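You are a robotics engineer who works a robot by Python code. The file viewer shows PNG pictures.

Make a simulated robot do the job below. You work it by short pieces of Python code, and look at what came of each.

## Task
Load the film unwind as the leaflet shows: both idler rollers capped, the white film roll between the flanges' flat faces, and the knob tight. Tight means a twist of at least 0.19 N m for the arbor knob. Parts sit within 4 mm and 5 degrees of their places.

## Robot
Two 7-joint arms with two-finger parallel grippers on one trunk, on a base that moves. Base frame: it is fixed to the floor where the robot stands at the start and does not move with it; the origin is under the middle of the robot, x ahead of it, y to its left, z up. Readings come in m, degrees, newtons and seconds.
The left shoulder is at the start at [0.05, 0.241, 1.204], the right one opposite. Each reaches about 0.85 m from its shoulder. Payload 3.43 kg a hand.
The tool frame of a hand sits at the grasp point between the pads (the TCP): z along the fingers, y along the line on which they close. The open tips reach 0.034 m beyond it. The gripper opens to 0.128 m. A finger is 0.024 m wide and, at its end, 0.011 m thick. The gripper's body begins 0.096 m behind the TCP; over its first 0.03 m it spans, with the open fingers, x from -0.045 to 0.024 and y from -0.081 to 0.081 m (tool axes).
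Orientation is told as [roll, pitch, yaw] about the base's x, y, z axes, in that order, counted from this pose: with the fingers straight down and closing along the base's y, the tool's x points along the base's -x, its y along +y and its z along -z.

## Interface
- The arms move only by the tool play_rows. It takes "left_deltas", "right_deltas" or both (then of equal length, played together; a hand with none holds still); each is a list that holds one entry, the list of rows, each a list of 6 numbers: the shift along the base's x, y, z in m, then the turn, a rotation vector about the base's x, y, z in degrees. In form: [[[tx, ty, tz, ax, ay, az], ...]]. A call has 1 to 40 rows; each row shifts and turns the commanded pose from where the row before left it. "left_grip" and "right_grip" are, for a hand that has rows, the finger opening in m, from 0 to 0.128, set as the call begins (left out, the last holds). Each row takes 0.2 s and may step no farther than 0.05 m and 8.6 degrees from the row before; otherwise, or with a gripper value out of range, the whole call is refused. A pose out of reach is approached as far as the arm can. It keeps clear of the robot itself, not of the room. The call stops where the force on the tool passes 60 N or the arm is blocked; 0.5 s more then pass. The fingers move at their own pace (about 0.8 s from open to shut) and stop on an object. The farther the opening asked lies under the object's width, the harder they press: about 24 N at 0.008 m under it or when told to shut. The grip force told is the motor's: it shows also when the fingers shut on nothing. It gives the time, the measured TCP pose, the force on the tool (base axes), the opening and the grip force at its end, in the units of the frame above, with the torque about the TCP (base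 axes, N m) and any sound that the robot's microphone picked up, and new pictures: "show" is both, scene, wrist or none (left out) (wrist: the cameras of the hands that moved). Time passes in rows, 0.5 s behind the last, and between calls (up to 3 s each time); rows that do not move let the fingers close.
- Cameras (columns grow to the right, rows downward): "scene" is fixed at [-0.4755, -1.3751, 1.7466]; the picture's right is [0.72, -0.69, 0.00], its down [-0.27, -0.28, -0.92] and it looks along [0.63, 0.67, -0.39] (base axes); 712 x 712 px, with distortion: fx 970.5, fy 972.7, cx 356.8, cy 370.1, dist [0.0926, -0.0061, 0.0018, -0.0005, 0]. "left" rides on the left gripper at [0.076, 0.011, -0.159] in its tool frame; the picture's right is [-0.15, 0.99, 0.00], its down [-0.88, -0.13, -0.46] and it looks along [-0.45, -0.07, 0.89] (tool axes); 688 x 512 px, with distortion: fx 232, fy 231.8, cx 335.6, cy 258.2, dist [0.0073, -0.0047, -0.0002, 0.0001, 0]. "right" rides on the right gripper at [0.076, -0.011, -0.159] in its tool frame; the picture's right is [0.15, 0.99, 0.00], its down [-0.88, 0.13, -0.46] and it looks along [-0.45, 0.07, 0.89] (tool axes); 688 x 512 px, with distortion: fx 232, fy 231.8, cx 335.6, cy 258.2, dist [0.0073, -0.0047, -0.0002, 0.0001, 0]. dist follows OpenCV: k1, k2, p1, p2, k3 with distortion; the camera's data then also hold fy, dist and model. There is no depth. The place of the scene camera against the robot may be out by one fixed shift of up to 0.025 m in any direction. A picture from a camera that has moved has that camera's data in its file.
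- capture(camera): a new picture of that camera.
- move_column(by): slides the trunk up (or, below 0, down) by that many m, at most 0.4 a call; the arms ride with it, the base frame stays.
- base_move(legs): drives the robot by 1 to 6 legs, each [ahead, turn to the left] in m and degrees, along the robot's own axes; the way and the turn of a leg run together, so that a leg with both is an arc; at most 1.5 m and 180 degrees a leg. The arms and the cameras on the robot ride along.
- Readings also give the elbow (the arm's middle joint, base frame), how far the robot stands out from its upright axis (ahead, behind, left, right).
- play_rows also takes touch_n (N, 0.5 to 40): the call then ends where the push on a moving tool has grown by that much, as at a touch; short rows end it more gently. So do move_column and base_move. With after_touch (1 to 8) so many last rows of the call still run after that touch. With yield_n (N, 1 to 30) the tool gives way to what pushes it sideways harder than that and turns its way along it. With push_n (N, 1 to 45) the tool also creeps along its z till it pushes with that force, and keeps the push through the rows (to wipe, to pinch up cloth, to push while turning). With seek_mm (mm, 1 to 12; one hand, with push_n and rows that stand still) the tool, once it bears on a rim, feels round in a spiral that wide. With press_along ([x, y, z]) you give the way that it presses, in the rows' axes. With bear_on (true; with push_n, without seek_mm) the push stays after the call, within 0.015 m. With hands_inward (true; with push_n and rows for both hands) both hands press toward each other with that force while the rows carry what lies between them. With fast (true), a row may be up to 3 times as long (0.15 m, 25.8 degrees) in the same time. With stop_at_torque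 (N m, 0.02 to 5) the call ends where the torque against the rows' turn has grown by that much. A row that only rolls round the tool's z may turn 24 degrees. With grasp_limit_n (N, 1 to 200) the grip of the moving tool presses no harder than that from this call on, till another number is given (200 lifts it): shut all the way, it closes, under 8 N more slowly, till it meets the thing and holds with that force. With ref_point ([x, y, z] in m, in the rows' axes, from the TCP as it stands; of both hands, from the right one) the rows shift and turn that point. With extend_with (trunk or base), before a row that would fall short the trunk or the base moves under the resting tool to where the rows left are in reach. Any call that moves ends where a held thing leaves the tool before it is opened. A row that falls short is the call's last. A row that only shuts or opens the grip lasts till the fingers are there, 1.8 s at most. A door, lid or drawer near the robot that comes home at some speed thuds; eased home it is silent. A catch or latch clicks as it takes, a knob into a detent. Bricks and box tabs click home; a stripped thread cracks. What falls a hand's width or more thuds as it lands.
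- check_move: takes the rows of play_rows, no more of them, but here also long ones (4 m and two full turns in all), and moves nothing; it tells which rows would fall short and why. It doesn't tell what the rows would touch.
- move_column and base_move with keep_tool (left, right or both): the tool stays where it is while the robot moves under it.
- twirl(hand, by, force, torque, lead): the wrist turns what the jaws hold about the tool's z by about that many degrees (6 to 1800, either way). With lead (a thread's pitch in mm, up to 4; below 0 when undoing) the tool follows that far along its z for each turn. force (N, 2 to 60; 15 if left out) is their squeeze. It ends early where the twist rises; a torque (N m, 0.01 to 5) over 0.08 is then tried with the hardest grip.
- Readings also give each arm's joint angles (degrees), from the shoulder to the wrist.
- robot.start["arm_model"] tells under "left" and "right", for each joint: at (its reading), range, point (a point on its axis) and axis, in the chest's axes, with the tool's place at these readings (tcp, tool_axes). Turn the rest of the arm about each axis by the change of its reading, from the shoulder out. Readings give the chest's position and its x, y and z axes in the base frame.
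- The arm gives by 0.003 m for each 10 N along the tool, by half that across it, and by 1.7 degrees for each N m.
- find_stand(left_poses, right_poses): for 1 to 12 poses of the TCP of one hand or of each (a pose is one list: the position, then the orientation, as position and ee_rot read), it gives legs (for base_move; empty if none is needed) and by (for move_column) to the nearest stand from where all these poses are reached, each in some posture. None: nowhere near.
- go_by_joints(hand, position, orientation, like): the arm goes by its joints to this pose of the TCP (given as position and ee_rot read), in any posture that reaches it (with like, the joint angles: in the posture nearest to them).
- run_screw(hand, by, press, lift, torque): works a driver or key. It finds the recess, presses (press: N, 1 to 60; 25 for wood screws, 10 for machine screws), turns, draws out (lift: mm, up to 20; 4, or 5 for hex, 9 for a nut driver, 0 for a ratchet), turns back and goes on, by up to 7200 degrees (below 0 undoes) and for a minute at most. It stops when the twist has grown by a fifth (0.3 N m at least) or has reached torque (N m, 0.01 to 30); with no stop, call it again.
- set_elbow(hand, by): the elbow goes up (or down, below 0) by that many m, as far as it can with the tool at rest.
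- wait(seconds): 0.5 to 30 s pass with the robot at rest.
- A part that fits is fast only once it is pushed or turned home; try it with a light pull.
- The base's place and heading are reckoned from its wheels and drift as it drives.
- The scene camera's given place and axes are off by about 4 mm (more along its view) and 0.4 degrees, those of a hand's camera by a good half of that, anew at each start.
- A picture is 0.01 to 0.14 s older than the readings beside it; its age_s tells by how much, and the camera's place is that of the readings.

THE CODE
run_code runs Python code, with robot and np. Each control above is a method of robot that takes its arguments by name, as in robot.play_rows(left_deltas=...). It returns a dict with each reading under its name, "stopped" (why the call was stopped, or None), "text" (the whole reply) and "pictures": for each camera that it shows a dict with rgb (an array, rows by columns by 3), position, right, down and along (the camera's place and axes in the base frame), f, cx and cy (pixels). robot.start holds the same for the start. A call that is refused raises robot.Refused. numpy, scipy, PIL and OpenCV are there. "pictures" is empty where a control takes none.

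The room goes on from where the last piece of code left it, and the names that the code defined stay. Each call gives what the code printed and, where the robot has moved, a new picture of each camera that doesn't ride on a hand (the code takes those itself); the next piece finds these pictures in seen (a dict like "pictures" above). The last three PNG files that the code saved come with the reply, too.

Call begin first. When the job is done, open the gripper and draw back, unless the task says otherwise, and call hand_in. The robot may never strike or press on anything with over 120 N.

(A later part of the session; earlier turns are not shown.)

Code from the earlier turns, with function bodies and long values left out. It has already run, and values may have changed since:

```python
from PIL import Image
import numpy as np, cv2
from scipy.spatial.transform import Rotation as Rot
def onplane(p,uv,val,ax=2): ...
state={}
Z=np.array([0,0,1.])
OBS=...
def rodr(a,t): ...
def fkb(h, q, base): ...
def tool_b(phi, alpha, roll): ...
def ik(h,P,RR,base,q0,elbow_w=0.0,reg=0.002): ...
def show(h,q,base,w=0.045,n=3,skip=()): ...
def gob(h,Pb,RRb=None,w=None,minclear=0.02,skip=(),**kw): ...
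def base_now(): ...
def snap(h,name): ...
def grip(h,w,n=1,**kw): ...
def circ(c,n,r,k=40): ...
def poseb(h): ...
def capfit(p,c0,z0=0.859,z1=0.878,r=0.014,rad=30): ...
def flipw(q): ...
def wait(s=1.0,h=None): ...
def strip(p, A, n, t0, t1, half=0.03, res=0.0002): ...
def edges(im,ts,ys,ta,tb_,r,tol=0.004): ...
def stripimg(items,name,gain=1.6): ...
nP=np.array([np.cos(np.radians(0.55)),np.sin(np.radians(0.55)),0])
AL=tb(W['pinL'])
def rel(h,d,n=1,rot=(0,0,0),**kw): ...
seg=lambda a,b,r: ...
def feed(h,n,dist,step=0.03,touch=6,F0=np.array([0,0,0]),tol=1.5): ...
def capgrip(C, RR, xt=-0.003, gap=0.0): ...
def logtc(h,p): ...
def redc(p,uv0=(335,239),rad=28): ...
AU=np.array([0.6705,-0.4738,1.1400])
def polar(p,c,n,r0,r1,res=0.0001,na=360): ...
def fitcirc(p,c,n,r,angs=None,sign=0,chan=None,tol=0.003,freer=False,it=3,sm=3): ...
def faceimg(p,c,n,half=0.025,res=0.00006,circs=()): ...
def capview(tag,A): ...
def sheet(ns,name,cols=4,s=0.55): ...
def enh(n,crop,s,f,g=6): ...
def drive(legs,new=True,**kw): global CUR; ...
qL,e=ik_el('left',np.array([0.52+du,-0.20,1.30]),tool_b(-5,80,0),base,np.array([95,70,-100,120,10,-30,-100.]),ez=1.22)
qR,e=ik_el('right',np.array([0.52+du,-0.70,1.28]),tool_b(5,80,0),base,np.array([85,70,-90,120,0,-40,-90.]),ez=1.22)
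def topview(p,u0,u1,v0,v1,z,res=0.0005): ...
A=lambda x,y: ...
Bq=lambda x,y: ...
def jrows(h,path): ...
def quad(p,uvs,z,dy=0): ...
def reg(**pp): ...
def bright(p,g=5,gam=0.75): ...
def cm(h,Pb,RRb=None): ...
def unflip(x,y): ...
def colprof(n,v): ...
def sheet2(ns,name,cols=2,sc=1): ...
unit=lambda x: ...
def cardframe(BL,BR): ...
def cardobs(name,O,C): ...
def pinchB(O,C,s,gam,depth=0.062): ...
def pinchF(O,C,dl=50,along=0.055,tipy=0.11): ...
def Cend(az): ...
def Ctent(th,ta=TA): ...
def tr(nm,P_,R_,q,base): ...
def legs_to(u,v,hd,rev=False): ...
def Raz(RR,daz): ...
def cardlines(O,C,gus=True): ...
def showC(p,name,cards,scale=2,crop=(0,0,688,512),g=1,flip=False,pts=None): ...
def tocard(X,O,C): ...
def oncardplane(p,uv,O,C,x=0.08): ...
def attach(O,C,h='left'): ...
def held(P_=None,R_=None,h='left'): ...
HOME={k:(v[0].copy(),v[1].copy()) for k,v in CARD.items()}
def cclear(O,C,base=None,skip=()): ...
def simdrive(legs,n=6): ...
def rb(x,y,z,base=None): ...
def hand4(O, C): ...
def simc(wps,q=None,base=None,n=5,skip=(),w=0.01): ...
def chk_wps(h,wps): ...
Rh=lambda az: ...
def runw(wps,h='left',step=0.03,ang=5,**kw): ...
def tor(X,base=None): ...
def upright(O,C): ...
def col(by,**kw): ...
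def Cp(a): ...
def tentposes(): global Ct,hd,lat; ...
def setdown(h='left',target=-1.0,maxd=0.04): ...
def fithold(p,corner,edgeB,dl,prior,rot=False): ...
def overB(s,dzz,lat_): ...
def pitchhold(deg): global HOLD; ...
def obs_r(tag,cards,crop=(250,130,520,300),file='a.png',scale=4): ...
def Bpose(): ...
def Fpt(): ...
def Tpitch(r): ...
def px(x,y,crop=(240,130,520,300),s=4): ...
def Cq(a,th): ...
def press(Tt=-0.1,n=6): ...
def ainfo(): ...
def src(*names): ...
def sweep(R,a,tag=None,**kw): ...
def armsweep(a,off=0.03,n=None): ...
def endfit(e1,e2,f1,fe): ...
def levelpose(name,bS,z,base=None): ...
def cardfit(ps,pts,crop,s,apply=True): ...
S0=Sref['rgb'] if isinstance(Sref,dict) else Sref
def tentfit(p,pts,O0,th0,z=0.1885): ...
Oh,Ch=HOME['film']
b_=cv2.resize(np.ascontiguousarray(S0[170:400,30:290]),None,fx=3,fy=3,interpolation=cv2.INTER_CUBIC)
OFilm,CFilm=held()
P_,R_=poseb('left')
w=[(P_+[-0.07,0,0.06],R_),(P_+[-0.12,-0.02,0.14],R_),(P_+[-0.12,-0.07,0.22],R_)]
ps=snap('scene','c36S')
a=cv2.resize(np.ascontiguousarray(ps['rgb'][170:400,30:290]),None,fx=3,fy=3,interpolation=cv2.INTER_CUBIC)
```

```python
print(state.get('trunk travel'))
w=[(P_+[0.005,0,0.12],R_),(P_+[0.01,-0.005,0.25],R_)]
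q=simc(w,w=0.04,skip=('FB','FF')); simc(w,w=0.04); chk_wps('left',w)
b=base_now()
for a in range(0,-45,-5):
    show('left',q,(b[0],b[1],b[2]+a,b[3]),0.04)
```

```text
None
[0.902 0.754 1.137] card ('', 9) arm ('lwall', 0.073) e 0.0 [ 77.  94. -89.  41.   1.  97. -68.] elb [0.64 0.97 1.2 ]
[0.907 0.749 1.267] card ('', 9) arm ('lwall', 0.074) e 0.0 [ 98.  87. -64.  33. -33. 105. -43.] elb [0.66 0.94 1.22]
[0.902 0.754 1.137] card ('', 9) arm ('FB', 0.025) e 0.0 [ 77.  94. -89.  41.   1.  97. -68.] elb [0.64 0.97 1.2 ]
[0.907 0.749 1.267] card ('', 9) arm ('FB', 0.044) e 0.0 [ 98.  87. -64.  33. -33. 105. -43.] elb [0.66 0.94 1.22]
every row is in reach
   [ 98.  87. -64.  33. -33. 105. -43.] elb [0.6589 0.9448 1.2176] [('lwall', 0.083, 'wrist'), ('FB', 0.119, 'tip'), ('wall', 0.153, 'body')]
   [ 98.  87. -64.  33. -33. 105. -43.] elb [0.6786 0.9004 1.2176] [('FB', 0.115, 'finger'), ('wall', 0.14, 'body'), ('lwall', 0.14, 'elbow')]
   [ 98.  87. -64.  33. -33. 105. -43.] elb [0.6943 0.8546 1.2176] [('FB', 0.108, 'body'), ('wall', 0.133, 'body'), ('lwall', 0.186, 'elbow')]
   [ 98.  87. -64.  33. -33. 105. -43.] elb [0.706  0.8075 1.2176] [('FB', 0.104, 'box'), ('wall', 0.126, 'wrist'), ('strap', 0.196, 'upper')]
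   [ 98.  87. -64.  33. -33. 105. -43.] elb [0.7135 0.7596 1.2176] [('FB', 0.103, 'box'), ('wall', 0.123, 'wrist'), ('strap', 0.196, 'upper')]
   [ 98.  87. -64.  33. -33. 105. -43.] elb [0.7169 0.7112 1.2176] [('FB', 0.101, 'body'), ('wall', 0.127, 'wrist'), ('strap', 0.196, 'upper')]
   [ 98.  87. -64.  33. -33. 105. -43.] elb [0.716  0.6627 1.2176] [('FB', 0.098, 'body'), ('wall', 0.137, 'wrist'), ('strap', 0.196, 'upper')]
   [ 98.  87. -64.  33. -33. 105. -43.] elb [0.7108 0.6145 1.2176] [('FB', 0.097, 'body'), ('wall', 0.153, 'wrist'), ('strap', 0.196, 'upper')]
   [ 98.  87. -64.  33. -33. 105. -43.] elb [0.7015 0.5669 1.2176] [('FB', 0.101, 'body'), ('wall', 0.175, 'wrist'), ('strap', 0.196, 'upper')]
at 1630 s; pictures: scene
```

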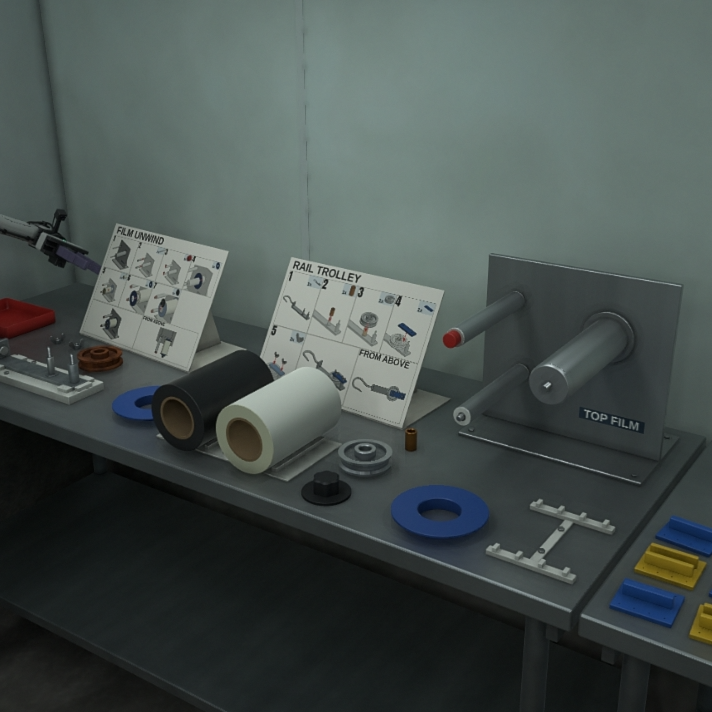

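```python
r=runw(w,step=0.02)
L=[[0,-47],[0.27,0]]; simdrive(L,3); r=drive(L)
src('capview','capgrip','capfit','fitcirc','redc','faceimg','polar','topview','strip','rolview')
print(AL,AU,nP)
for nm,h,q in [('qL','left',qL),('qR','right',qR)]:
    P_,R_=fkb(h,np.array(q,float),(0,0,0,1.2))[:2]; print(nm,P_,R_[:,2])
```

```text
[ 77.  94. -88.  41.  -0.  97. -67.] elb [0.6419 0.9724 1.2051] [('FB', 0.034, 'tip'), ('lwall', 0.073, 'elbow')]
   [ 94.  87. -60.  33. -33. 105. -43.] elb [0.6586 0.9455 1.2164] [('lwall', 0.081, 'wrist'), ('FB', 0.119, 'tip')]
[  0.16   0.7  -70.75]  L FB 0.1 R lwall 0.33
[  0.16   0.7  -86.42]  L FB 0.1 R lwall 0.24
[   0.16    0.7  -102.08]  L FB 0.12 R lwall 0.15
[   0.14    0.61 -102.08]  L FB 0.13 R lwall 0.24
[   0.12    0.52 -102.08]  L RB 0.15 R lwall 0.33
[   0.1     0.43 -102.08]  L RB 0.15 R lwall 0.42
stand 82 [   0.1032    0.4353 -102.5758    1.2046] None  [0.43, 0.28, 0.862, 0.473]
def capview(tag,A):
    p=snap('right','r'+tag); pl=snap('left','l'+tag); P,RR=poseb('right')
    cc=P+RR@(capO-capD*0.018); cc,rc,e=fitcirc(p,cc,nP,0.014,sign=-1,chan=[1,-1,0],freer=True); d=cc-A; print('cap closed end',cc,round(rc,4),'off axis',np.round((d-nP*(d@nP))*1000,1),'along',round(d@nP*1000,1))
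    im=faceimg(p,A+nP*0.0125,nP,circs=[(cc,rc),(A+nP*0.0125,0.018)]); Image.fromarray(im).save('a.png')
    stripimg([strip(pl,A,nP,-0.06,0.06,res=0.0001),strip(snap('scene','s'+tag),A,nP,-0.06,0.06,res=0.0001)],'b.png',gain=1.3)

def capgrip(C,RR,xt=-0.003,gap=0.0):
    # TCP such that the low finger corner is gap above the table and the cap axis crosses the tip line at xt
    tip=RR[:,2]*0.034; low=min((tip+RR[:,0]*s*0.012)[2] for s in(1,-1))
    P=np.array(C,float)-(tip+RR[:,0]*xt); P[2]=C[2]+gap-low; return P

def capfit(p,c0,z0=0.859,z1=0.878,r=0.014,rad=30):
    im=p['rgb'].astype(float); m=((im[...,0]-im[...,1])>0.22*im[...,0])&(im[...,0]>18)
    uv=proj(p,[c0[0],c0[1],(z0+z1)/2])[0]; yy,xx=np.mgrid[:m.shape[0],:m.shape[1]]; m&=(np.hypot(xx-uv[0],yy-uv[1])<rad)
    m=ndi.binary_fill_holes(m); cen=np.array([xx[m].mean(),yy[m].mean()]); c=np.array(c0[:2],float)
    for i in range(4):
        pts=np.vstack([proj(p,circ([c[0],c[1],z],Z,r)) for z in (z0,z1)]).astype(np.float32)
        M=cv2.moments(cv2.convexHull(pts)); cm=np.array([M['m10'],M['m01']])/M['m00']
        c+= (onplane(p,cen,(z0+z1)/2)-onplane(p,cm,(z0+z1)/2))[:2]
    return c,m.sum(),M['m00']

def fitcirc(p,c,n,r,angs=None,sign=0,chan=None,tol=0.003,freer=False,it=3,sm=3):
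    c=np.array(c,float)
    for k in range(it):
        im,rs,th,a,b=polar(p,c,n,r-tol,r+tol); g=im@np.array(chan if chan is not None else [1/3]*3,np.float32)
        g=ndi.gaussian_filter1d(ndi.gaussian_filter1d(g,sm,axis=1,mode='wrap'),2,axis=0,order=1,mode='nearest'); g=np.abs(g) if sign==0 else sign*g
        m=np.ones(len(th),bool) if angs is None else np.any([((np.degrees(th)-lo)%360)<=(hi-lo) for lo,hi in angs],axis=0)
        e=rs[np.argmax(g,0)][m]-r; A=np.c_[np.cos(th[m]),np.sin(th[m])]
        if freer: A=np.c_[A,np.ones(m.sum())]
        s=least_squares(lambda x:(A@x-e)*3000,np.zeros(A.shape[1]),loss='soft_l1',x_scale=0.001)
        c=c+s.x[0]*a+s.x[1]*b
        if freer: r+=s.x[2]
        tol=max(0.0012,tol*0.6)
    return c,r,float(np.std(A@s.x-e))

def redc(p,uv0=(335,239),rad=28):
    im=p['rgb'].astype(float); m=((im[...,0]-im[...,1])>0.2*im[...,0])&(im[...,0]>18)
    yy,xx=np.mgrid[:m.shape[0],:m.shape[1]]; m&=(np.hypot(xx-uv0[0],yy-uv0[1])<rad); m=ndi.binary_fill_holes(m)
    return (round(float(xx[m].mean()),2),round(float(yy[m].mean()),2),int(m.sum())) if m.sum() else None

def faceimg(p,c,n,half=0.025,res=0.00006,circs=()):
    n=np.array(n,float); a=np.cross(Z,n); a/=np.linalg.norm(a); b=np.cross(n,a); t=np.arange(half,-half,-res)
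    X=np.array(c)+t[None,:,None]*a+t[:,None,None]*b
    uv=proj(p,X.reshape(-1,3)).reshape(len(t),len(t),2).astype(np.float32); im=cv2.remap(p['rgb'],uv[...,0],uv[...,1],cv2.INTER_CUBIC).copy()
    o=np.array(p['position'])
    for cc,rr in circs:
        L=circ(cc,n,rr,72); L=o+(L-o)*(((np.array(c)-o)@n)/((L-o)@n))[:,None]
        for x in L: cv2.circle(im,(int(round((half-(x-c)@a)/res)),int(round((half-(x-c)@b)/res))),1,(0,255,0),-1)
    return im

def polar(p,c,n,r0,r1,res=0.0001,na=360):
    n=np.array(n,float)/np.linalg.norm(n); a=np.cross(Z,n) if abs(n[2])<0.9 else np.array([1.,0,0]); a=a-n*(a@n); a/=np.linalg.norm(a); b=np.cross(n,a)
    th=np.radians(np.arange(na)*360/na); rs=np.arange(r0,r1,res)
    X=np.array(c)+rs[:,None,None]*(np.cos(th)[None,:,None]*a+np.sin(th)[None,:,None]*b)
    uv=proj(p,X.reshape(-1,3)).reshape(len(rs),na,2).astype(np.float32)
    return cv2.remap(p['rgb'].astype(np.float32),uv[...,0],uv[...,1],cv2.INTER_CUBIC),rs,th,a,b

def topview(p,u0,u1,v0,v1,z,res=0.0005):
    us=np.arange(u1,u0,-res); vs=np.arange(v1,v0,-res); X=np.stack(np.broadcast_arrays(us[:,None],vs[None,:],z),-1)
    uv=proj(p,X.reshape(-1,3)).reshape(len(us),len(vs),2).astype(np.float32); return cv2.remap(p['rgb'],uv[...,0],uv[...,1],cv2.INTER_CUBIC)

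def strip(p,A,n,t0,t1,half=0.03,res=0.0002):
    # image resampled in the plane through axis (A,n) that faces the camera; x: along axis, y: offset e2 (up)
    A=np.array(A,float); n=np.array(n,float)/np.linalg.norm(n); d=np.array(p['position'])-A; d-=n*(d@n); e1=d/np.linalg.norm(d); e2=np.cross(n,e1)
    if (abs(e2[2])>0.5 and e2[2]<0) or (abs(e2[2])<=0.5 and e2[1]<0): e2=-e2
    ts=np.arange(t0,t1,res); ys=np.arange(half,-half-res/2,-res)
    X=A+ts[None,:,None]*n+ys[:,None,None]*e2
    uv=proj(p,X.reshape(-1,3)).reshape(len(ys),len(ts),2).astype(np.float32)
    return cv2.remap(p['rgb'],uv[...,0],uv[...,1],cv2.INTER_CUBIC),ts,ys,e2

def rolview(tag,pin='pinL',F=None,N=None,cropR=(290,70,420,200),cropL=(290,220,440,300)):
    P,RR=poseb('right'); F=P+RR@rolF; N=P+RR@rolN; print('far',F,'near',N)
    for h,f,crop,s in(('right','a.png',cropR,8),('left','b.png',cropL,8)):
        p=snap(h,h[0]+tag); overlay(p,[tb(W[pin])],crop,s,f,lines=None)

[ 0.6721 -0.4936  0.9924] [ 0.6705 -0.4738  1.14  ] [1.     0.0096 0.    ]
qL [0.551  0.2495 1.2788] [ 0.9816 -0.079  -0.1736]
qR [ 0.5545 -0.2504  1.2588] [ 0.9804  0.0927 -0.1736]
at 1638 s; pictures: scene
```

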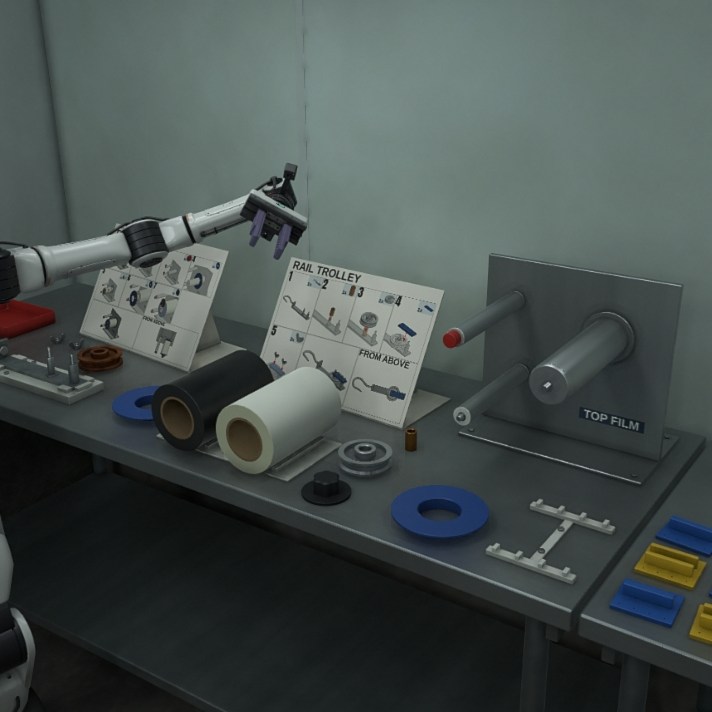

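```python
CAPF=np.array([-0.850,0.313,0.0]); b=base_now(); h_=-146
for i in range(20):
    t=CAPF[:2]-rodr(Z,np.radians(h_))[:2,:2]@[0.14,-0.43]; d=t-b[:2]; h_=0.5*h_+0.5*np.degrees(np.arctan2(d[1],d[0]))
L=[[0,float(h_-b[2])],[float(np.linalg.norm(d)),0]]; print(t,h_,L); simdrive(L,3)
r=drive(L); b=base_now(); print(tor(CAPF))
bl=(b[0],b[1],b[2],0.83)
for ph in [-30,-60,-90,-120]:
  for al in [0,10]:
    RR=tool_b(b[2]+ph,al,0); P=CAPF+[0,0,0.036]
    q,e,a=ik('right',P,RR,bl,np.array([-10,25,-20,40,10,-20,-100.])); print(ph,al,round(e,4),round(a,1),end=''); show('right',q,bl,0.045,skip=('floor',))
```

```text
[-0.494   0.0341] -146.10974973502346 [[0, -43.5339652899315], [0.7194309591705326, 0]]
[   0.1     0.44 -117.09]  L black 0.15 R lwall 0.34
[   0.1     0.44 -131.6 ]  L black 0.14 R lwall 0.29
[   0.1     0.44 -146.11]  L white 0.2 R lwall 0.26
[  -0.1     0.3  -146.11]  L white 0.33 R lwall 0.39
[  -0.29    0.17 -146.11]  L white 0.52 R floor 0.48
[  -0.49    0.03 -146.11]  L cut 0.61 R floor 0.48
stand 83 [  -0.4828    0.0285 -145.0234    1.2036] None  [0.428, 0.28, 0.862, 0.473]
[ 0.1378 -0.4436  0.    ]
-30 0 0.0003 0.1   [  -1.   31.  -49.   30.   76.  -19. -172.] elb [-0.7524  0.3144  0.5568] [('lwall', 0.712, 'body'), ('cut', 0.77, 'upper'), ('table', 1.0, 'tip')]
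-30 10 0.0 0.0   [  -4.   34.  -61.   36.   24.   -6. -108.] elb [-0.7466  0.3303  0.5622] [('lwall', 0.71, 'body'), ('cut', 0.77, 'upper'), ('table', 1.0, 'tip')]
-60 0 0.0 0.0   [  -6.   24.  -12.   30.   52.  -28. -153.] elb [-0.7213  0.3021  0.5436] [('lwall', 0.711, 'body'), ('cut', 0.77, 'upper'), ('table', 1.0, 'tip')]
-60 10 0.0 0.0   [ -10.   26.  -28.   38.   25.  -18. -110.] elb [-0.7088  0.322   0.5493] [('lwall', 0.718, 'body'), ('cut', 0.77, 'upper'), ('table', 1.0, 'tip')]
-90 0 0.0 0.0   [  -6.   22.   -6.   30.   48.  -29. -125.] elb [-0.7172  0.2982  0.5414] [('lwall', 0.698, 'cam'), ('cut', 0.77, 'upper'), ('table', 1.0, 'tip')]
-90 10 0.0 0.0   [-10.  21. -13.  37.  18. -27. -91.] elb [-0.6983  0.3013  0.5395] [('lwall', 0.723, 'cam'), ('cut', 0.77, 'upper'), ('table', 1.0, 'tip')]
-120 0 0.0 0.0   [ -7.  20.   0.  30.  44. -30. -97.] elb [-0.713   0.2933  0.5389] [('lwall', 0.676, 'cam'), ('cut', 0.77, 'upper'), ('table', 1.0, 'tip')]
-120 10 0.0 0.0   [ -6.  18.  -3.  33.  17. -33. -70.] elb [-0.7065  0.2818  0.5344] [('lwall', 0.707, 'cam'), ('cut', 0.77, 'upper'), ('table', 1.0, 'tip')]
at 1644 s; pictures: scene
```

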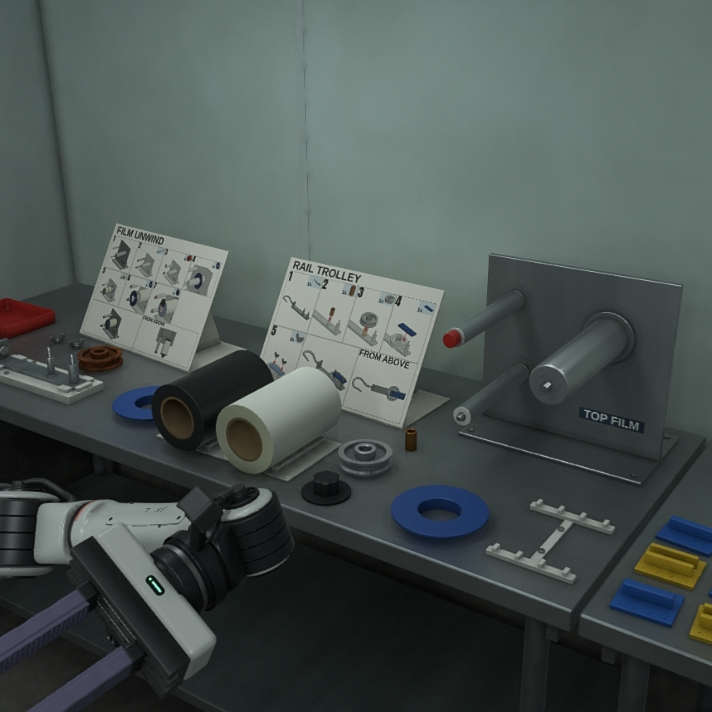

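```python
def cyl_obs(c,r,z0,z1):
    def f(X):
        dr=np.hypot(X[...,0]-c[0],X[...,1]-c[1])-r; dz=np.maximum(z0-X[...,2],X[...,2]-z1)
        return np.minimum(np.maximum(dr,dz),0)+np.hypot(np.maximum(dr,0),np.maximum(dz,0))
    return f
OBS['flR']=cyl_obs((0.535,-0.54),0.09,0.86,0.885); OBS['flL']=cyl_obs((0.575,0.20),0.09,0.86,0.885)
bM=(-0.03,-0.447,0.0,1.2)
for zc in [1.15,1.25]:
  for al in [0,10,15]:
    RR=tool_b(0.55,90+al,0); P=AL-nP*0.0-RR[:,2]*0.034+nP*0.012
    for q0 in ([20,40,-60,110,40,40,-100.],[0,20,0,100,0,30,-90.]):
        q,e,a=ik('right',P,RR,bM[:3]+(zc,),np.array(q0)); print(zc,al,round(e,4),round(a,1),end=''); show('right',q,bM[:3]+(zc,),0.028,skip=('pinL',))
```

```text
1.15 0 0.0 0.0   [  40.    9.  -51.   88.  -41.  -54. -111.] elb [ 0.2272 -0.7205  0.9209] [('flR', 0.062, 'box'), ('table', 0.081, 'wrist'), ('knob', 0.107, 'body')]
1.15 0 0.0 0.0   [  25.  -10.  -25.   88.  -48.  -36. -136.] elb [ 0.1651 -0.6243  0.8829] [('flR', 0.062, 'box'), ('table', 0.085, 'wrist'), ('knob', 0.106, 'body')]
1.15 10 0.0 0.0   [ 38.   9. -53.  82. -60. -49. -93.] elb [ 0.22   -0.72    0.9144] [('flR', 0.018, 'wrist'), ('table', 0.033, 'wrist'), ('knob', 0.084, 'body')]
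1.15 10 0.0 0.0   [  23.  -11.  -24.   82.  -78.  -25. -108.] elb [ 0.1542 -0.623   0.8776] [('flR', 0.02, 'wrist'), ('table', 0.034, 'wrist'), ('knob', 0.084, 'body')]
1.15 15 0.0 0.0   [ 41.  10. -60.  77. -67. -53. -82.] elb [ 0.2307 -0.727   0.9251] [('flR', -0.004, 'wrist'), ('table', 0.01, 'wrist'), ('knob', 0.075, 'body')]
1.15 15 0.0 0.0   [ 27.  -3. -34.  77. -87. -33. -88.] elb [ 0.1749 -0.6607  0.8822] [('flR', -0.003, 'wrist'), ('table', 0.01, 'wrist'), ('knob', 0.075, 'body')]
1.25 0 0.0 0.0   [ 37.   9. -58.  75. -55. -49. -90.] elb [ 0.2124 -0.7186  1.0081] [('flR', 0.061, 'wrist'), ('table', 0.08, 'wrist'), ('knob', 0.107, 'body')]
1.25 0 0.0 0.0   [  21.  -10.  -24.   75.  -74.  -26. -108.] elb [ 0.1437 -0.6261  0.9719] [('flR', 0.062, 'box'), ('table', 0.08, 'wrist'), ('knob', 0.107, 'body')]
1.25 10 0.0 0.0   [ 43.   9. -72.  65. -67. -57. -67.] elb [ 0.2338 -0.7193  1.0269] [('flR', 0.017, 'wrist'), ('table', 0.034, 'wrist'), ('knob', 0.084, 'body')]
1.25 10 0.0 0.0   [ 28.   0. -43.  65. -91. -40. -72.] elb [ 0.1803 -0.6759  0.9842] [('flR', 0.017, 'wrist'), ('table', 0.034, 'wrist'), ('knob', 0.084, 'body')]
1.25 15 0.0 0.0   [ 44.   7. -75.  58. -74. -60. -58.] elb [ 0.2374 -0.7071  1.029 ] [('flR', -0.004, 'wrist'), ('table', 0.013, 'wrist'), ('knob', 0.075, 'body')]
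1.25 15 0.0 0.0   [ 32.   1. -51.  58. -96. -47. -60.] elb [ 0.1962 -0.6797  0.9944] [('flR', -0.004, 'wrist'), ('table', 0.013, 'wrist'), ('knob', 0.075, 'body')]
at 1644 s; pictures: none, as the robot has not moved
```

```python
b=base_now(); RG=tool_b(b[2]-75,6,0)
Pa=CAPF+[0,0,0.12+b[3]-0.83]
q=np.array(state['right_joint angles']); P0,R0=poseb('right'); print(tor(P0),np.degrees(Rot.from_matrix(RG@R0.T).as_rotvec()))
print(cm('right',Pa,RG))
r=gob('right',Pa,RG,quiet=True)
r=grip('right',0.045,n=3,quiet=True)
r=col(0.835-base_now()[3]); print(poseb('right')[0])
pr=snap('right','f1'); showC(pr,'a.png',[],scale=2,g=1.3,pts=CAPF+[0,0,0.019])
```

```text
[ 0.1271 -0.3982  0.5232] [  5.6399  -7.6423 -13.4496]
every row is in reach
plan: worst (0.459, 'floor', 'tip', 1.0) err 0.0 0.0   [ -27.   13.   16.   73.   18.  -48. -126.] elb [-0.6079  0.3286  0.9273] [('floor', 0.459, 'tip'), ('lwall', 0.707, 'elbow'), ('cut', 0.793, 'body')]
   [ -20.   29.   -3.   66.   35.  -57. -143.] elb [-0.6877  0.3635  0.9435] [('floor', 0.457, 'tip'), ('lwall', 0.676, 'elbow'), ('cut', 0.787, 'body')]
col [  -0.4832    0.0277 -145.0275    0.8341]  
[-0.8505  0.3134  0.1254]
at 1652 s; pictures: scene, a.png
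```

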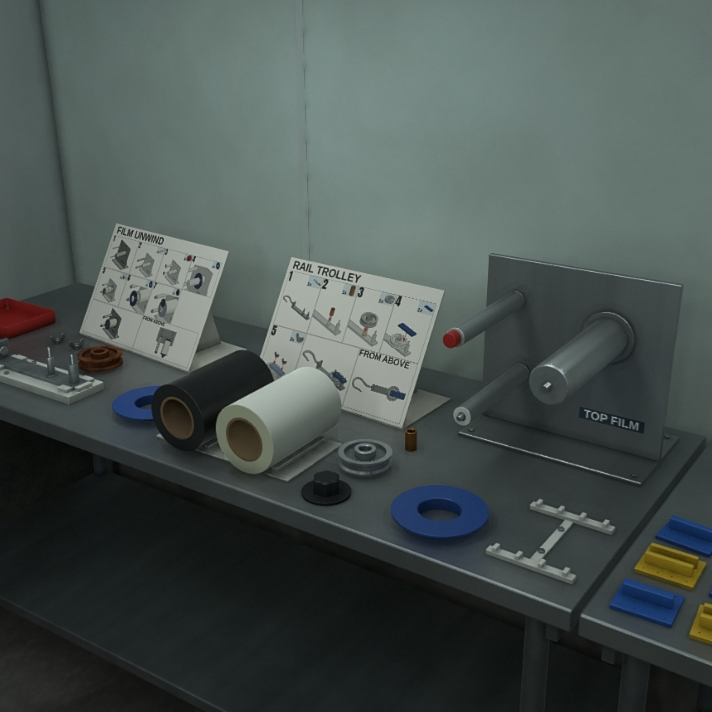

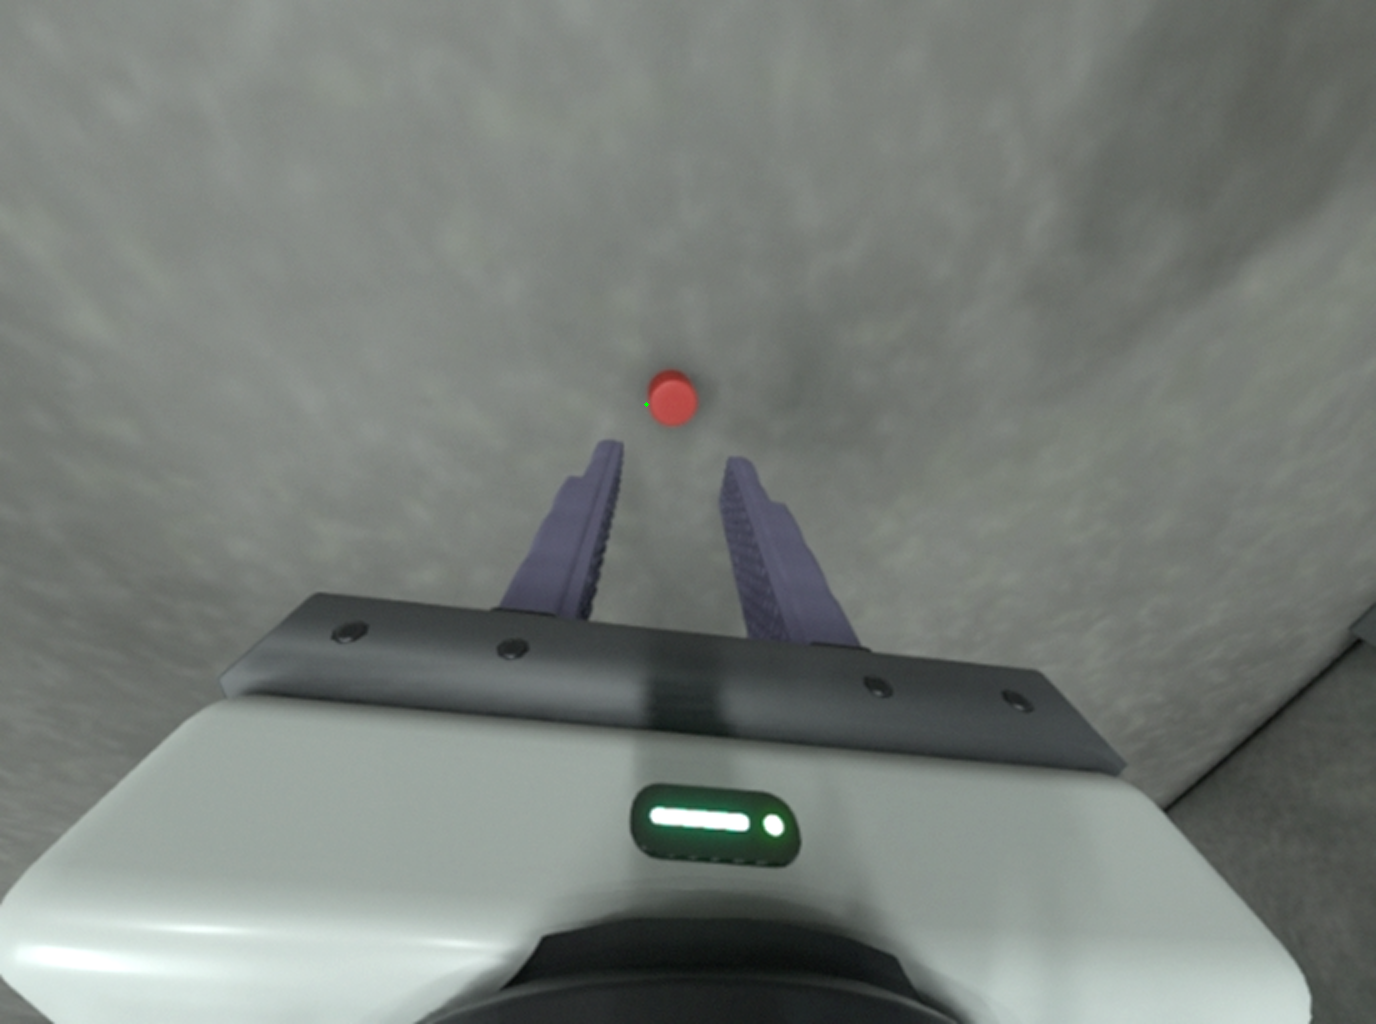

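```python
c0=onplane(pr,[336,199],0.01); c,n1,n2=capfit(pr,c0,0.0,0.019); print(c,n1,n2); CAPF=np.r_[c,0]; print(tor(CAPF))
Pg=capgrip(CAPF,RG,xt=0.0,gap=0.0); print(Pg, cm('right',Pg-[0,0,0.004],RG))
r=gob('right',Pg+[0,0,0.028],RG,quiet=True,step=0.01,minclear=0.01)
pr=snap('right','f2'); c,n1,n2=capfit(pr,CAPF,0.0,0.019); print(c,n1,n2)
showC(pr,'a.png',[],scale=6,crop=(260,160,420,300),g=1.2,pts=np.vstack([circ([c[0],c[1],z],Z,0.014) for z in (0,0.019)]))
```

```text
[-0.8482  0.3286] 620 560.2566652430687
[ 0.1267 -0.4558  0.    ]
[-0.8455  0.3263  0.0351] right hand would fall short: row 1 (row 1: joint 7 at its end (1 is at the shoulder); short by 0.009 m and 0.0 degrees; no clear posture reaches the last pose from here; with extend_with the robot looks for a place from which the rows are in reach)
plan: worst (0.028, 'floor', 'tip', 1.0) err 0.0 0.0   [ -18.   17.    8.   49.   25.  -33. -128.] elb [-0.6584  0.315   0.5469] [('floor', 0.028, 'tip'), ('lwall', 0.709, 'body'), ('cut', 0.769, 'upper')]
   [  -8.   24.   -5.   37.   38.  -44. -156.] elb [-0.72    0.31    0.5507] [('floor', 0.024, 'tip'), ('lwall', 0.704, 'body'), ('cut', 0.769, 'upper')]
[-0.8486  0.3281] 934 890.9835895334836
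at 1654 s; pictures: scene, a.png
```

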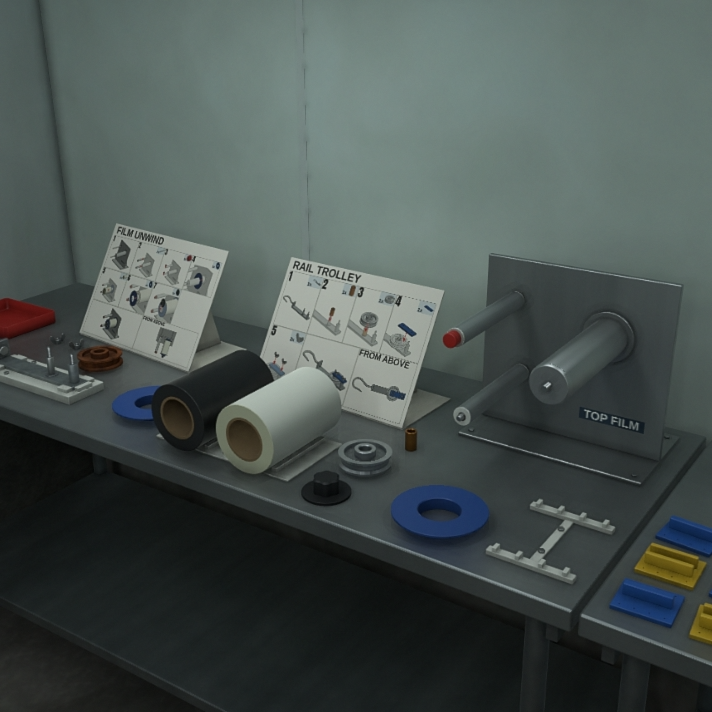

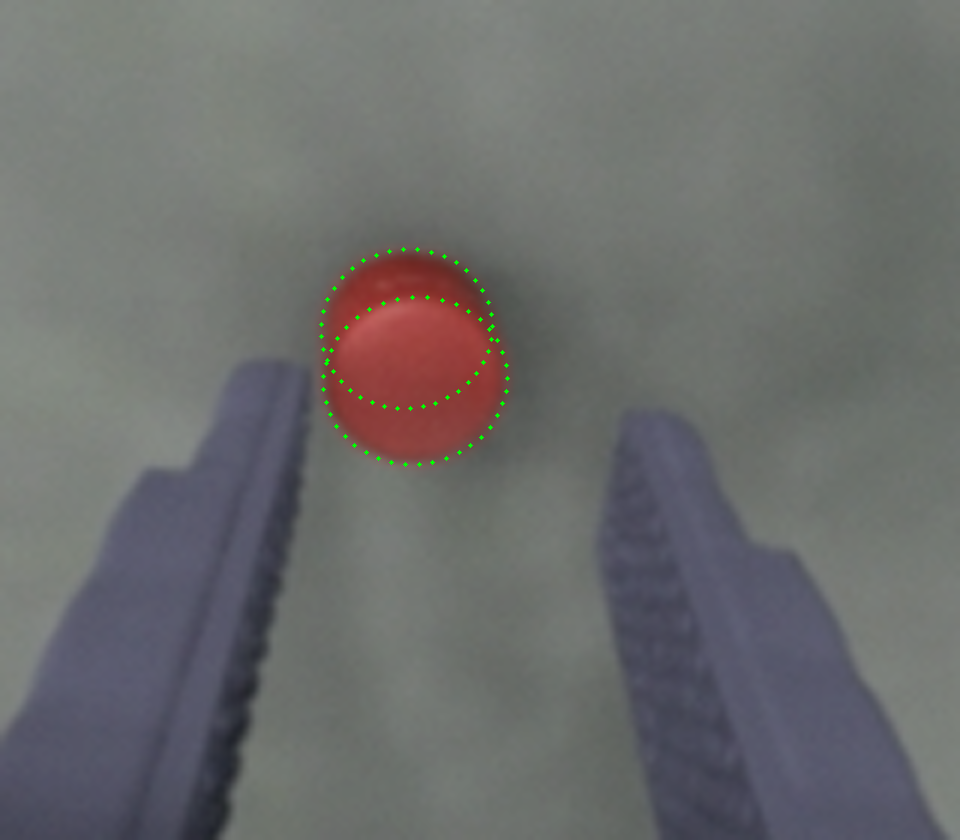

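```python
CAPF=np.r_[c,0]; print(poseb('right')[0],Pg)
r=col(0.12)
L=[[0,30],[-0.14,0],[0,-30],[0.15,0]]; simdrive(L,1); r=drive(L); print(tor(CAPF))
b=base_now(); bl=(b[0],b[1],b[2],0.834)
for ph in [-75,-90,-110]:
    RR=tool_b(b[2]+ph,6,0); q,e,a=ik('right',CAPF+[0,0,0.033],RR,bl,np.array(state['right_joint angles'])); print(ph,round(e,4),round(a,1),end=''); show('right',q,bl,0.045,skip=('floor',))
```

```text
[-0.8438  0.329   0.0629] [-0.8455  0.3263  0.0351]
col [  -0.483     0.0284 -145.0275    0.9537]  
[  -0.48    0.03 -115.03]  L table 0.27 R floor 0.14
[  -0.42    0.16 -115.03]  L table 0.23 R floor 0.14
[  -0.42    0.16 -145.03]  L table 0.55 R floor 0.14
[  -0.55    0.07 -145.03]  L cut 0.48 R floor 0.14
stand 84 [  -0.5472    0.0673 -145.1085    0.9537] None  [0.429, 0.28, 0.862, 0.529]
[ 0.098  -0.3864  0.    ]
-75 0.0 0.0   [ -17.    8.   13.   44.   13.  -27. -127.] elb [-0.693   0.3158  0.5355] [('lwall', 0.707, 'body'), ('cut', 0.783, 'upper'), ('table', 1.0, 'tip')]
-90 0.0 0.0   [ -16.    6.   19.   44.    9.  -29. -114.] elb [-0.6926  0.3047  0.5328] [('lwall', 0.697, 'cam'), ('cut', 0.783, 'upper'), ('table', 1.0, 'tip')]
-110 0.0 0.0   [-14.   4.  24.  43.   6. -32. -98.] elb [-0.6958  0.2931  0.5301] [('lwall', 0.683, 'cam'), ('cut', 0.783, 'upper'), ('table', 1.0, 'tip')]
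at 1661 s; pictures: scene
```

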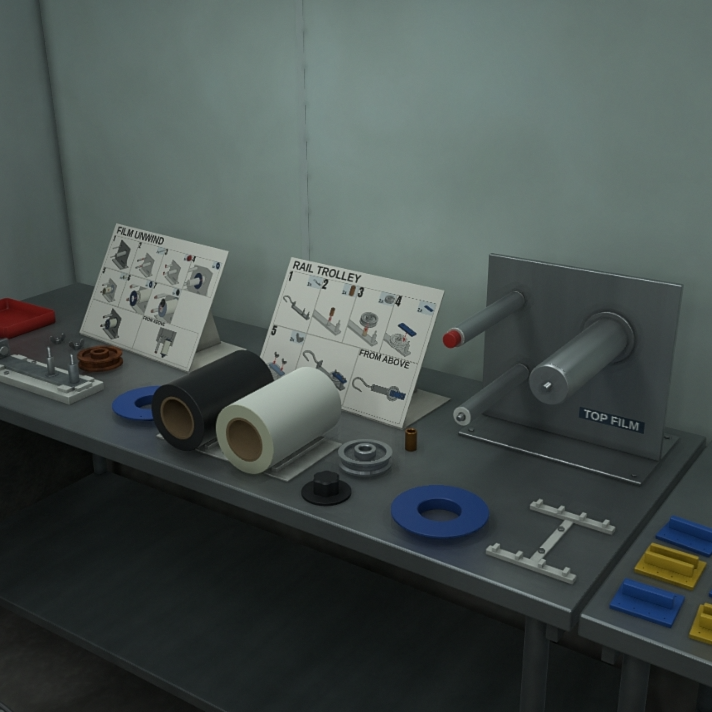

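```python
RG=tool_b(b[2]-95,6,0); Pg=capgrip(CAPF,RG,xt=0.0)
r=gob('right',Pg+[0,0,0.05+b[3]-0.834],RG,quiet=True,step=0.015)
r=col(0.834-base_now()[3]); 
pr=snap('right','f3'); c,n1,n2=capfit(pr,CAPF,0.0,0.019,rad=45); print(c,n1,n2); CAPF=np.r_[c,0]
Pg=capgrip(CAPF,RG,xt=0.0); print(Pg, cm('right',Pg-[0,0,0.006],RG))
r=gob('right',Pg+[0,0,0.027],RG,quiet=True,step=0.008,minclear=0.01)
pr=snap('right','f4'); c,n1,n2=capfit(pr,CAPF,0.0,0.019); print(c,n1,n2); CAPF=np.r_[c,0]; Pg=capgrip(CAPF,RG,xt=0.0); print(poseb('right')[0]-Pg)
showC(pr,'a.png',[],scale=6,crop=(260,160,420,300),g=1.2,pts=np.vstack([circ([c[0],c[1],z],Z,0.014) for z in (0,0.019)]))
```

```text
plan: worst (0.151, 'floor', 'tip', 0.12) err 0.0 0.0   [ -26.    2.   20.   67.    7.  -42. -107.] elb [-0.6396  0.3214  0.6677] [('floor', 0.17, 'tip'), ('lwall', 0.696, 'cam'), ('cut', 0.784, 'upper')]
   [ -22.   20.   -0.   60.   31.  -50. -128.] elb [-0.7112  0.3736  0.6756] [('floor', 0.164, 'tip'), ('lwall', 0.664, 'elbow'), ('cut', 0.783, 'upper')]
col [  -0.5474    0.0665 -145.1085    0.8366]  
[-0.8464  0.3265] 791 743.0113158274908
[-0.8447  0.3234  0.0351] every row is in reach
plan: worst (0.027, 'floor', 'tip', 1.0) err 0.0 0.0   [ -23.    6.   14.   57.    8.  -36. -103.] elb [-0.6646  0.3242  0.5453] [('floor', 0.027, 'tip'), ('lwall', 0.698, 'cam'), ('cut', 0.782, 'upper')]
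   [ -17.   18.   -1.   50.   31.  -45. -132.] elb [-0.7243  0.3529  0.5489] [('floor', 0.023, 'tip'), ('lwall', 0.684, 'elbow'), ('cut', 0.782, 'upper')]
[-0.8462  0.3271] 933 892.3500372921117
[0.0008 0.     0.0274]
at 1666 s; pictures: scene, a.png
```

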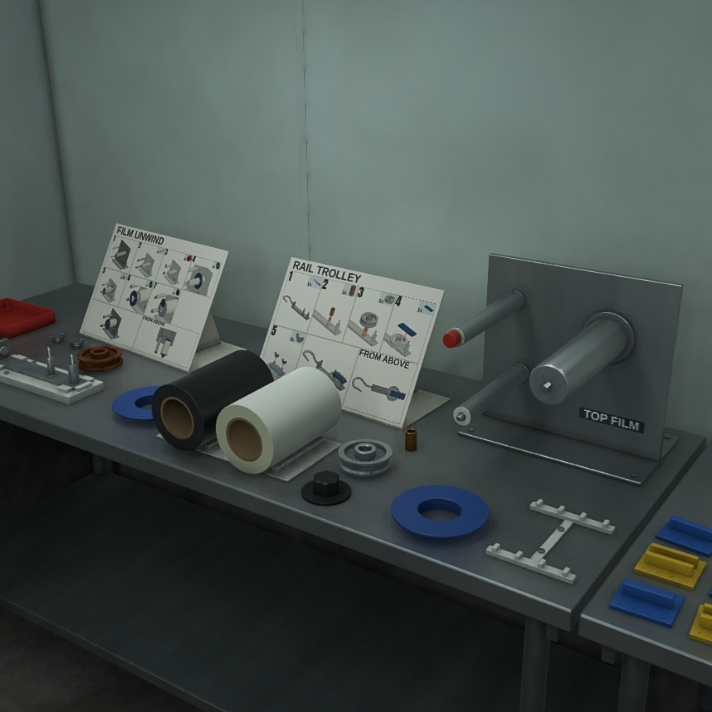

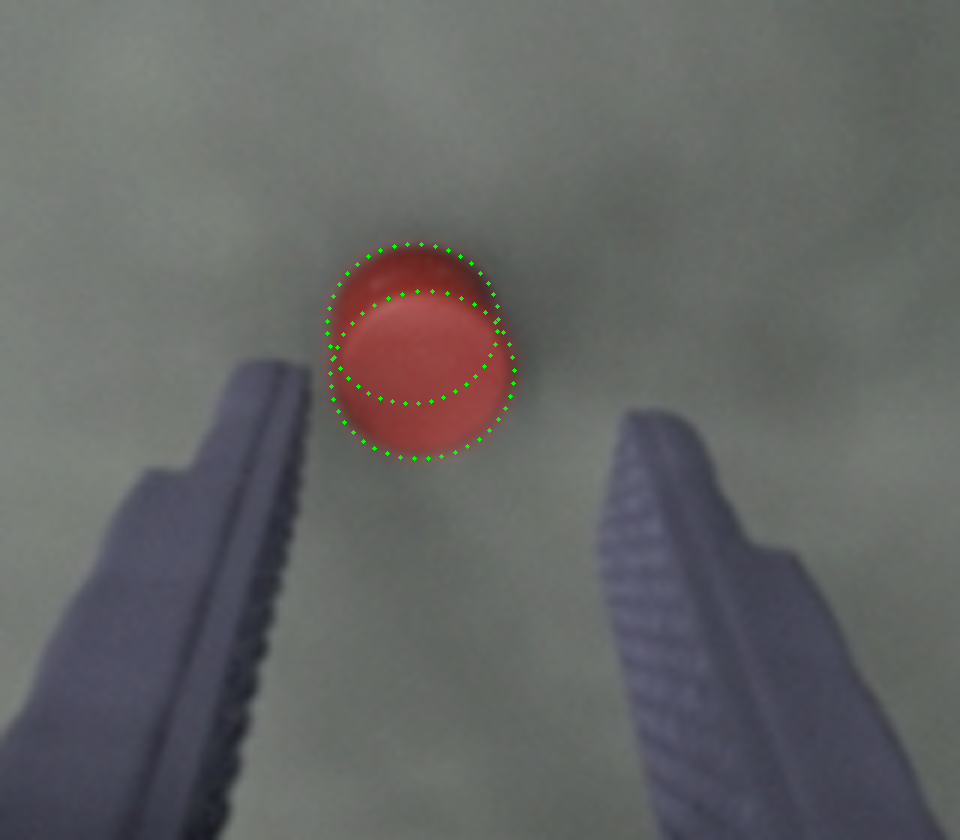

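```python
P,RR=poseb('right'); w_=state['right_gripper_width']; print(w_,RR.T@(np.r_[c,0.019]-P),RR.T@(np.r_[c,0.0]-P)); print(np.round(RR,3),np.round(RG,3))
X=np.array([P+RR@[x,s*w_/2,z] for x in (-0.012,0,0.012) for s in(1,-1) for z in (0.034,0.02)]+[P+RR@[0,0,0.034]])
showC(pr,'a.png',[],scale=6,crop=(260,160,420,300),g=1.2,pts=X)
print(RR.T@(pr['position']-P),RR.T@pr['along'],RR.T@pr['right'])
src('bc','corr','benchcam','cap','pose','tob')
```

```text
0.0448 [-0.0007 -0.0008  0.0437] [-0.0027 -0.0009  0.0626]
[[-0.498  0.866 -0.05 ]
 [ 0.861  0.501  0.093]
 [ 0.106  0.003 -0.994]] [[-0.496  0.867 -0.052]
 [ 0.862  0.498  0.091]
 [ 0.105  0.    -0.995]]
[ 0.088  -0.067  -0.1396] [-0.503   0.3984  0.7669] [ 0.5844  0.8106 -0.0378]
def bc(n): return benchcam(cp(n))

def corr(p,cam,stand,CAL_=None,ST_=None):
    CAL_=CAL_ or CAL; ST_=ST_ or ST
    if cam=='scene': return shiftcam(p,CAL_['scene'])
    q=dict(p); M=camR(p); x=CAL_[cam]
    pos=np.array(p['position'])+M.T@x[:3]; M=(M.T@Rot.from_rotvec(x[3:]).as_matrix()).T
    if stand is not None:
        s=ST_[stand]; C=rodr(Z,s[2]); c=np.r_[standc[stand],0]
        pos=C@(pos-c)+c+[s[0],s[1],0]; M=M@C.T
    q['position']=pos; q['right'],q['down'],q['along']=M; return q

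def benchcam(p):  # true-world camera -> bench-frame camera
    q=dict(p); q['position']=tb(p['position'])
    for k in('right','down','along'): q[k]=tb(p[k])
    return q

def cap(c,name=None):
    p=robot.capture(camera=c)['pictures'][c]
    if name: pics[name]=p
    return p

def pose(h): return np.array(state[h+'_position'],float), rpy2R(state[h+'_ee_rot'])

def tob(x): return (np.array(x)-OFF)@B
at 1666 s; pictures: a.png
```

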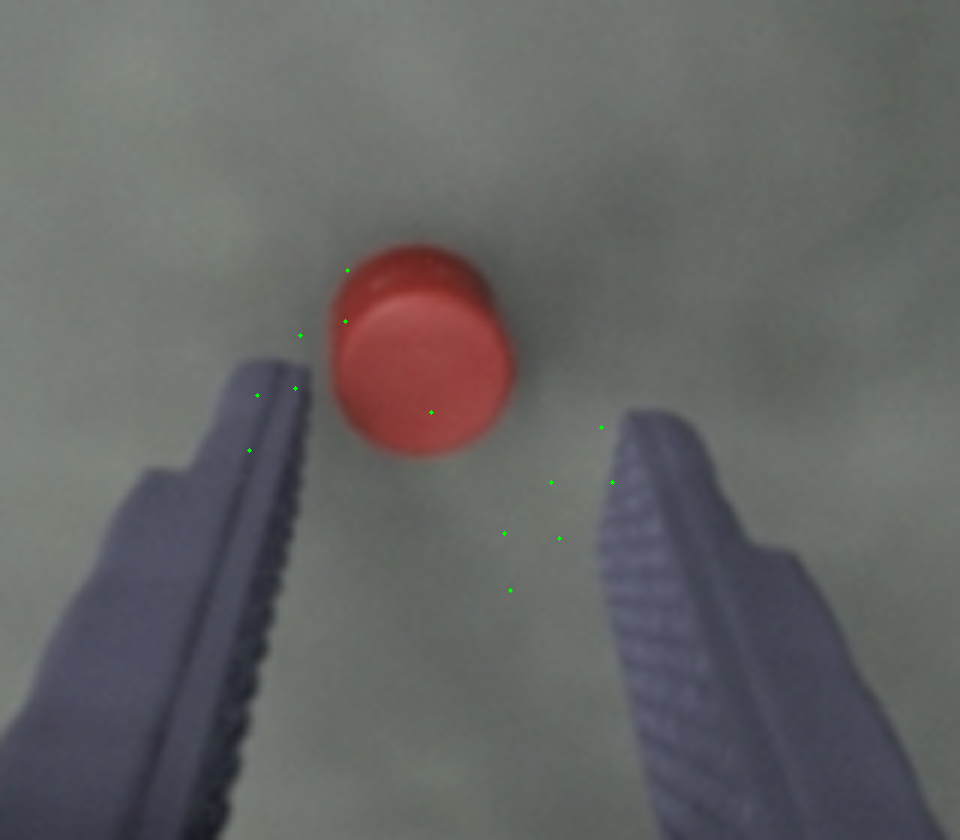

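```python
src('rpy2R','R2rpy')
import types,dis
def usedglobals():
    out={}
    def walk(co,nm):
        for ins in dis.get_instructions(co):
            if ins.opname=='LOAD_GLOBAL': out.setdefault(ins.argval,set()).add(nm)
        for k in co.co_consts:
            if isinstance(k,types.CodeType): walk(k,nm)
    for nm,fn in list(globals().items()):
        if isinstance(fn,types.FunctionType) and fn.__globals__ is globals(): walk(fn.__code__,nm)
    for nm,fn in OBS.items():
        if isinstance(fn,types.FunctionType): walk(fn.__code__,'OBS:'+nm)
    return out
for k_,v_ in usedglobals().items():
    if k_ in globals() and not callable(globals()[k_]) and not isinstance(globals()[k_],types.ModuleType): print(k_,sorted(v_)[:5])
```

```text
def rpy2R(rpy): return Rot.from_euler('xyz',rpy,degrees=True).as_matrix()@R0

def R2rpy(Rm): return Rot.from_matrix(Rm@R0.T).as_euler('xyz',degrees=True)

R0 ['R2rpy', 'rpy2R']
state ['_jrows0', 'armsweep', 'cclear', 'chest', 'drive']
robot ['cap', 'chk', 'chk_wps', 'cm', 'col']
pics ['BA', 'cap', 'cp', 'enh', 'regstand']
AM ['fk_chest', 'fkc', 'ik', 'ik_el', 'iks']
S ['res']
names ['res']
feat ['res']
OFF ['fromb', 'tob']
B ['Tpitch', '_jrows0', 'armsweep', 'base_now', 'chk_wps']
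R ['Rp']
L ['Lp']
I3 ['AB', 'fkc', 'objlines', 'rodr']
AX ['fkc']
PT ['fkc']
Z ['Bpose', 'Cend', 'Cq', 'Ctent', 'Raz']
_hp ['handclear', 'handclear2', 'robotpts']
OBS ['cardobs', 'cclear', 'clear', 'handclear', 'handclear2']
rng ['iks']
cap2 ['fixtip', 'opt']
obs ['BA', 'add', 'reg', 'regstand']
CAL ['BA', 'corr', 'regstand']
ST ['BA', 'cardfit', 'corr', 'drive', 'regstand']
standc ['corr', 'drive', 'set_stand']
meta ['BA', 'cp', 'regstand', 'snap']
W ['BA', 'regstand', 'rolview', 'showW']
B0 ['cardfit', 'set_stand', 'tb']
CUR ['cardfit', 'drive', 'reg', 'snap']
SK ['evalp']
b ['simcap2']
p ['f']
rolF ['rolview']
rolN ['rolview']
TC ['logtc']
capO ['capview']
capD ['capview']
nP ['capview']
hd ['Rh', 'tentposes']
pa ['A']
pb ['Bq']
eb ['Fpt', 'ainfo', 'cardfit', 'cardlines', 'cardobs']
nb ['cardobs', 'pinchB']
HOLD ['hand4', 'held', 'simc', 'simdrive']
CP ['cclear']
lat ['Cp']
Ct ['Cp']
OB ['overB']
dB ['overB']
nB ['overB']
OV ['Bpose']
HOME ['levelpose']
at 1666 s; pictures: none, as the robot has not moved
```

```python
R0=np.diag([-1.,1,-1])
def rpy2R(rpy,_R0=np.diag([-1.,1,-1])): return Rot.from_euler('xyz',rpy,degrees=True).as_matrix()@_R0
def R2rpy(Rm,_R0=np.diag([-1.,1,-1])): return Rot.from_matrix(Rm@_R0.T).as_euler('xyz',degrees=True)
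P,RR=poseb('right'); print(RR.T@(pr['position']-P),RR.T@pr['along'],RR.T@pr['right']); print(np.round(RR,3))
r=rel('right',[0,0,0.025],4)
RG=tool_b(base_now()[2]-85,6,0); Pg=capgrip(CAPF,RG,xt=0.0)
r=gob('right',Pg+[0,0,0.052],RG,quiet=True,step=0.008,minclear=0.01)
print(cm('right',Pg-[0,0,0.006],RG))
r=gob('right',Pg+[0,0,0.027],RG,quiet=True,step=0.008,minclear=0.01)
pr=snap('right','f5'); c,n1,n2=capfit(pr,CAPF,0.0,0.019); print(c,n1,n2); CAPF=np.r_[c,0]; Pg=capgrip(CAPF,RG,xt=0.0); print(poseb('right')[0]-Pg)
P,RR=poseb('right'); X=np.array([P+RR@[x,s*w_/2,z] for x in (-0.012,0,0.012) for s in(1,-1) for z in (0.034,0.02)])
showC(pr,'a.png',[],scale=6,crop=(260,160,420,300),g=1.2,pts=np.vstack([X]+[circ([c[0],c[1],z],Z,0.014) for z in (0,0.019)]))
```

```text
[ 0.0765 -0.0099 -0.1606] [-0.4508  0.072   0.8897] [ 0.1479  0.989  -0.0051]
[[-0.825  0.541  0.164]
 [ 0.553  0.833  0.03 ]
 [-0.12   0.116 -0.986]]
right P [-0.8451  0.3245  0.0878] F [-0.2  0.   0.6] T [ 0.03  0.01 -0.02] w 0.0448  
plan: worst (0.05, 'floor', 'tip', 0.12) err 0.0 0.0   [ -29.   10.    9.   68.   10.  -39. -106.] elb [-0.6508  0.3543  0.5596] [('floor', 0.052, 'tip'), ('lwall', 0.681, 'elbow'), ('cut', 0.782, 'upper')]
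   [ -29.    9.    8.   68.   10.  -39. -105.] elb [-0.6493  0.3544  0.5576] [('floor', 0.051, 'tip'), ('lwall', 0.681, 'elbow'), ('cut', 0.781, 'upper')]
every row is in reach
plan: worst (0.027, 'floor', 'tip', 1.0) err 0.0 0.0   [ -25.   10.    8.   59.   11.  -35. -106.] elb [-0.6678  0.3429  0.5484] [('floor', 0.027, 'tip'), ('lwall', 0.693, 'elbow'), ('cut', 0.781, 'upper')]
   [ -25.   10.    7.   60.   10.  -35. -106.] elb [-0.6671  0.3428  0.5485] [('floor', 0.027, 'tip'), ('lwall', 0.693, 'elbow'), ('cut', 0.781, 'upper')]
[-0.8449  0.3262] 808 763.4073579374235
[ 0.001  -0.0001  0.0283]
at 1670 s; pictures: scene, a.png
```

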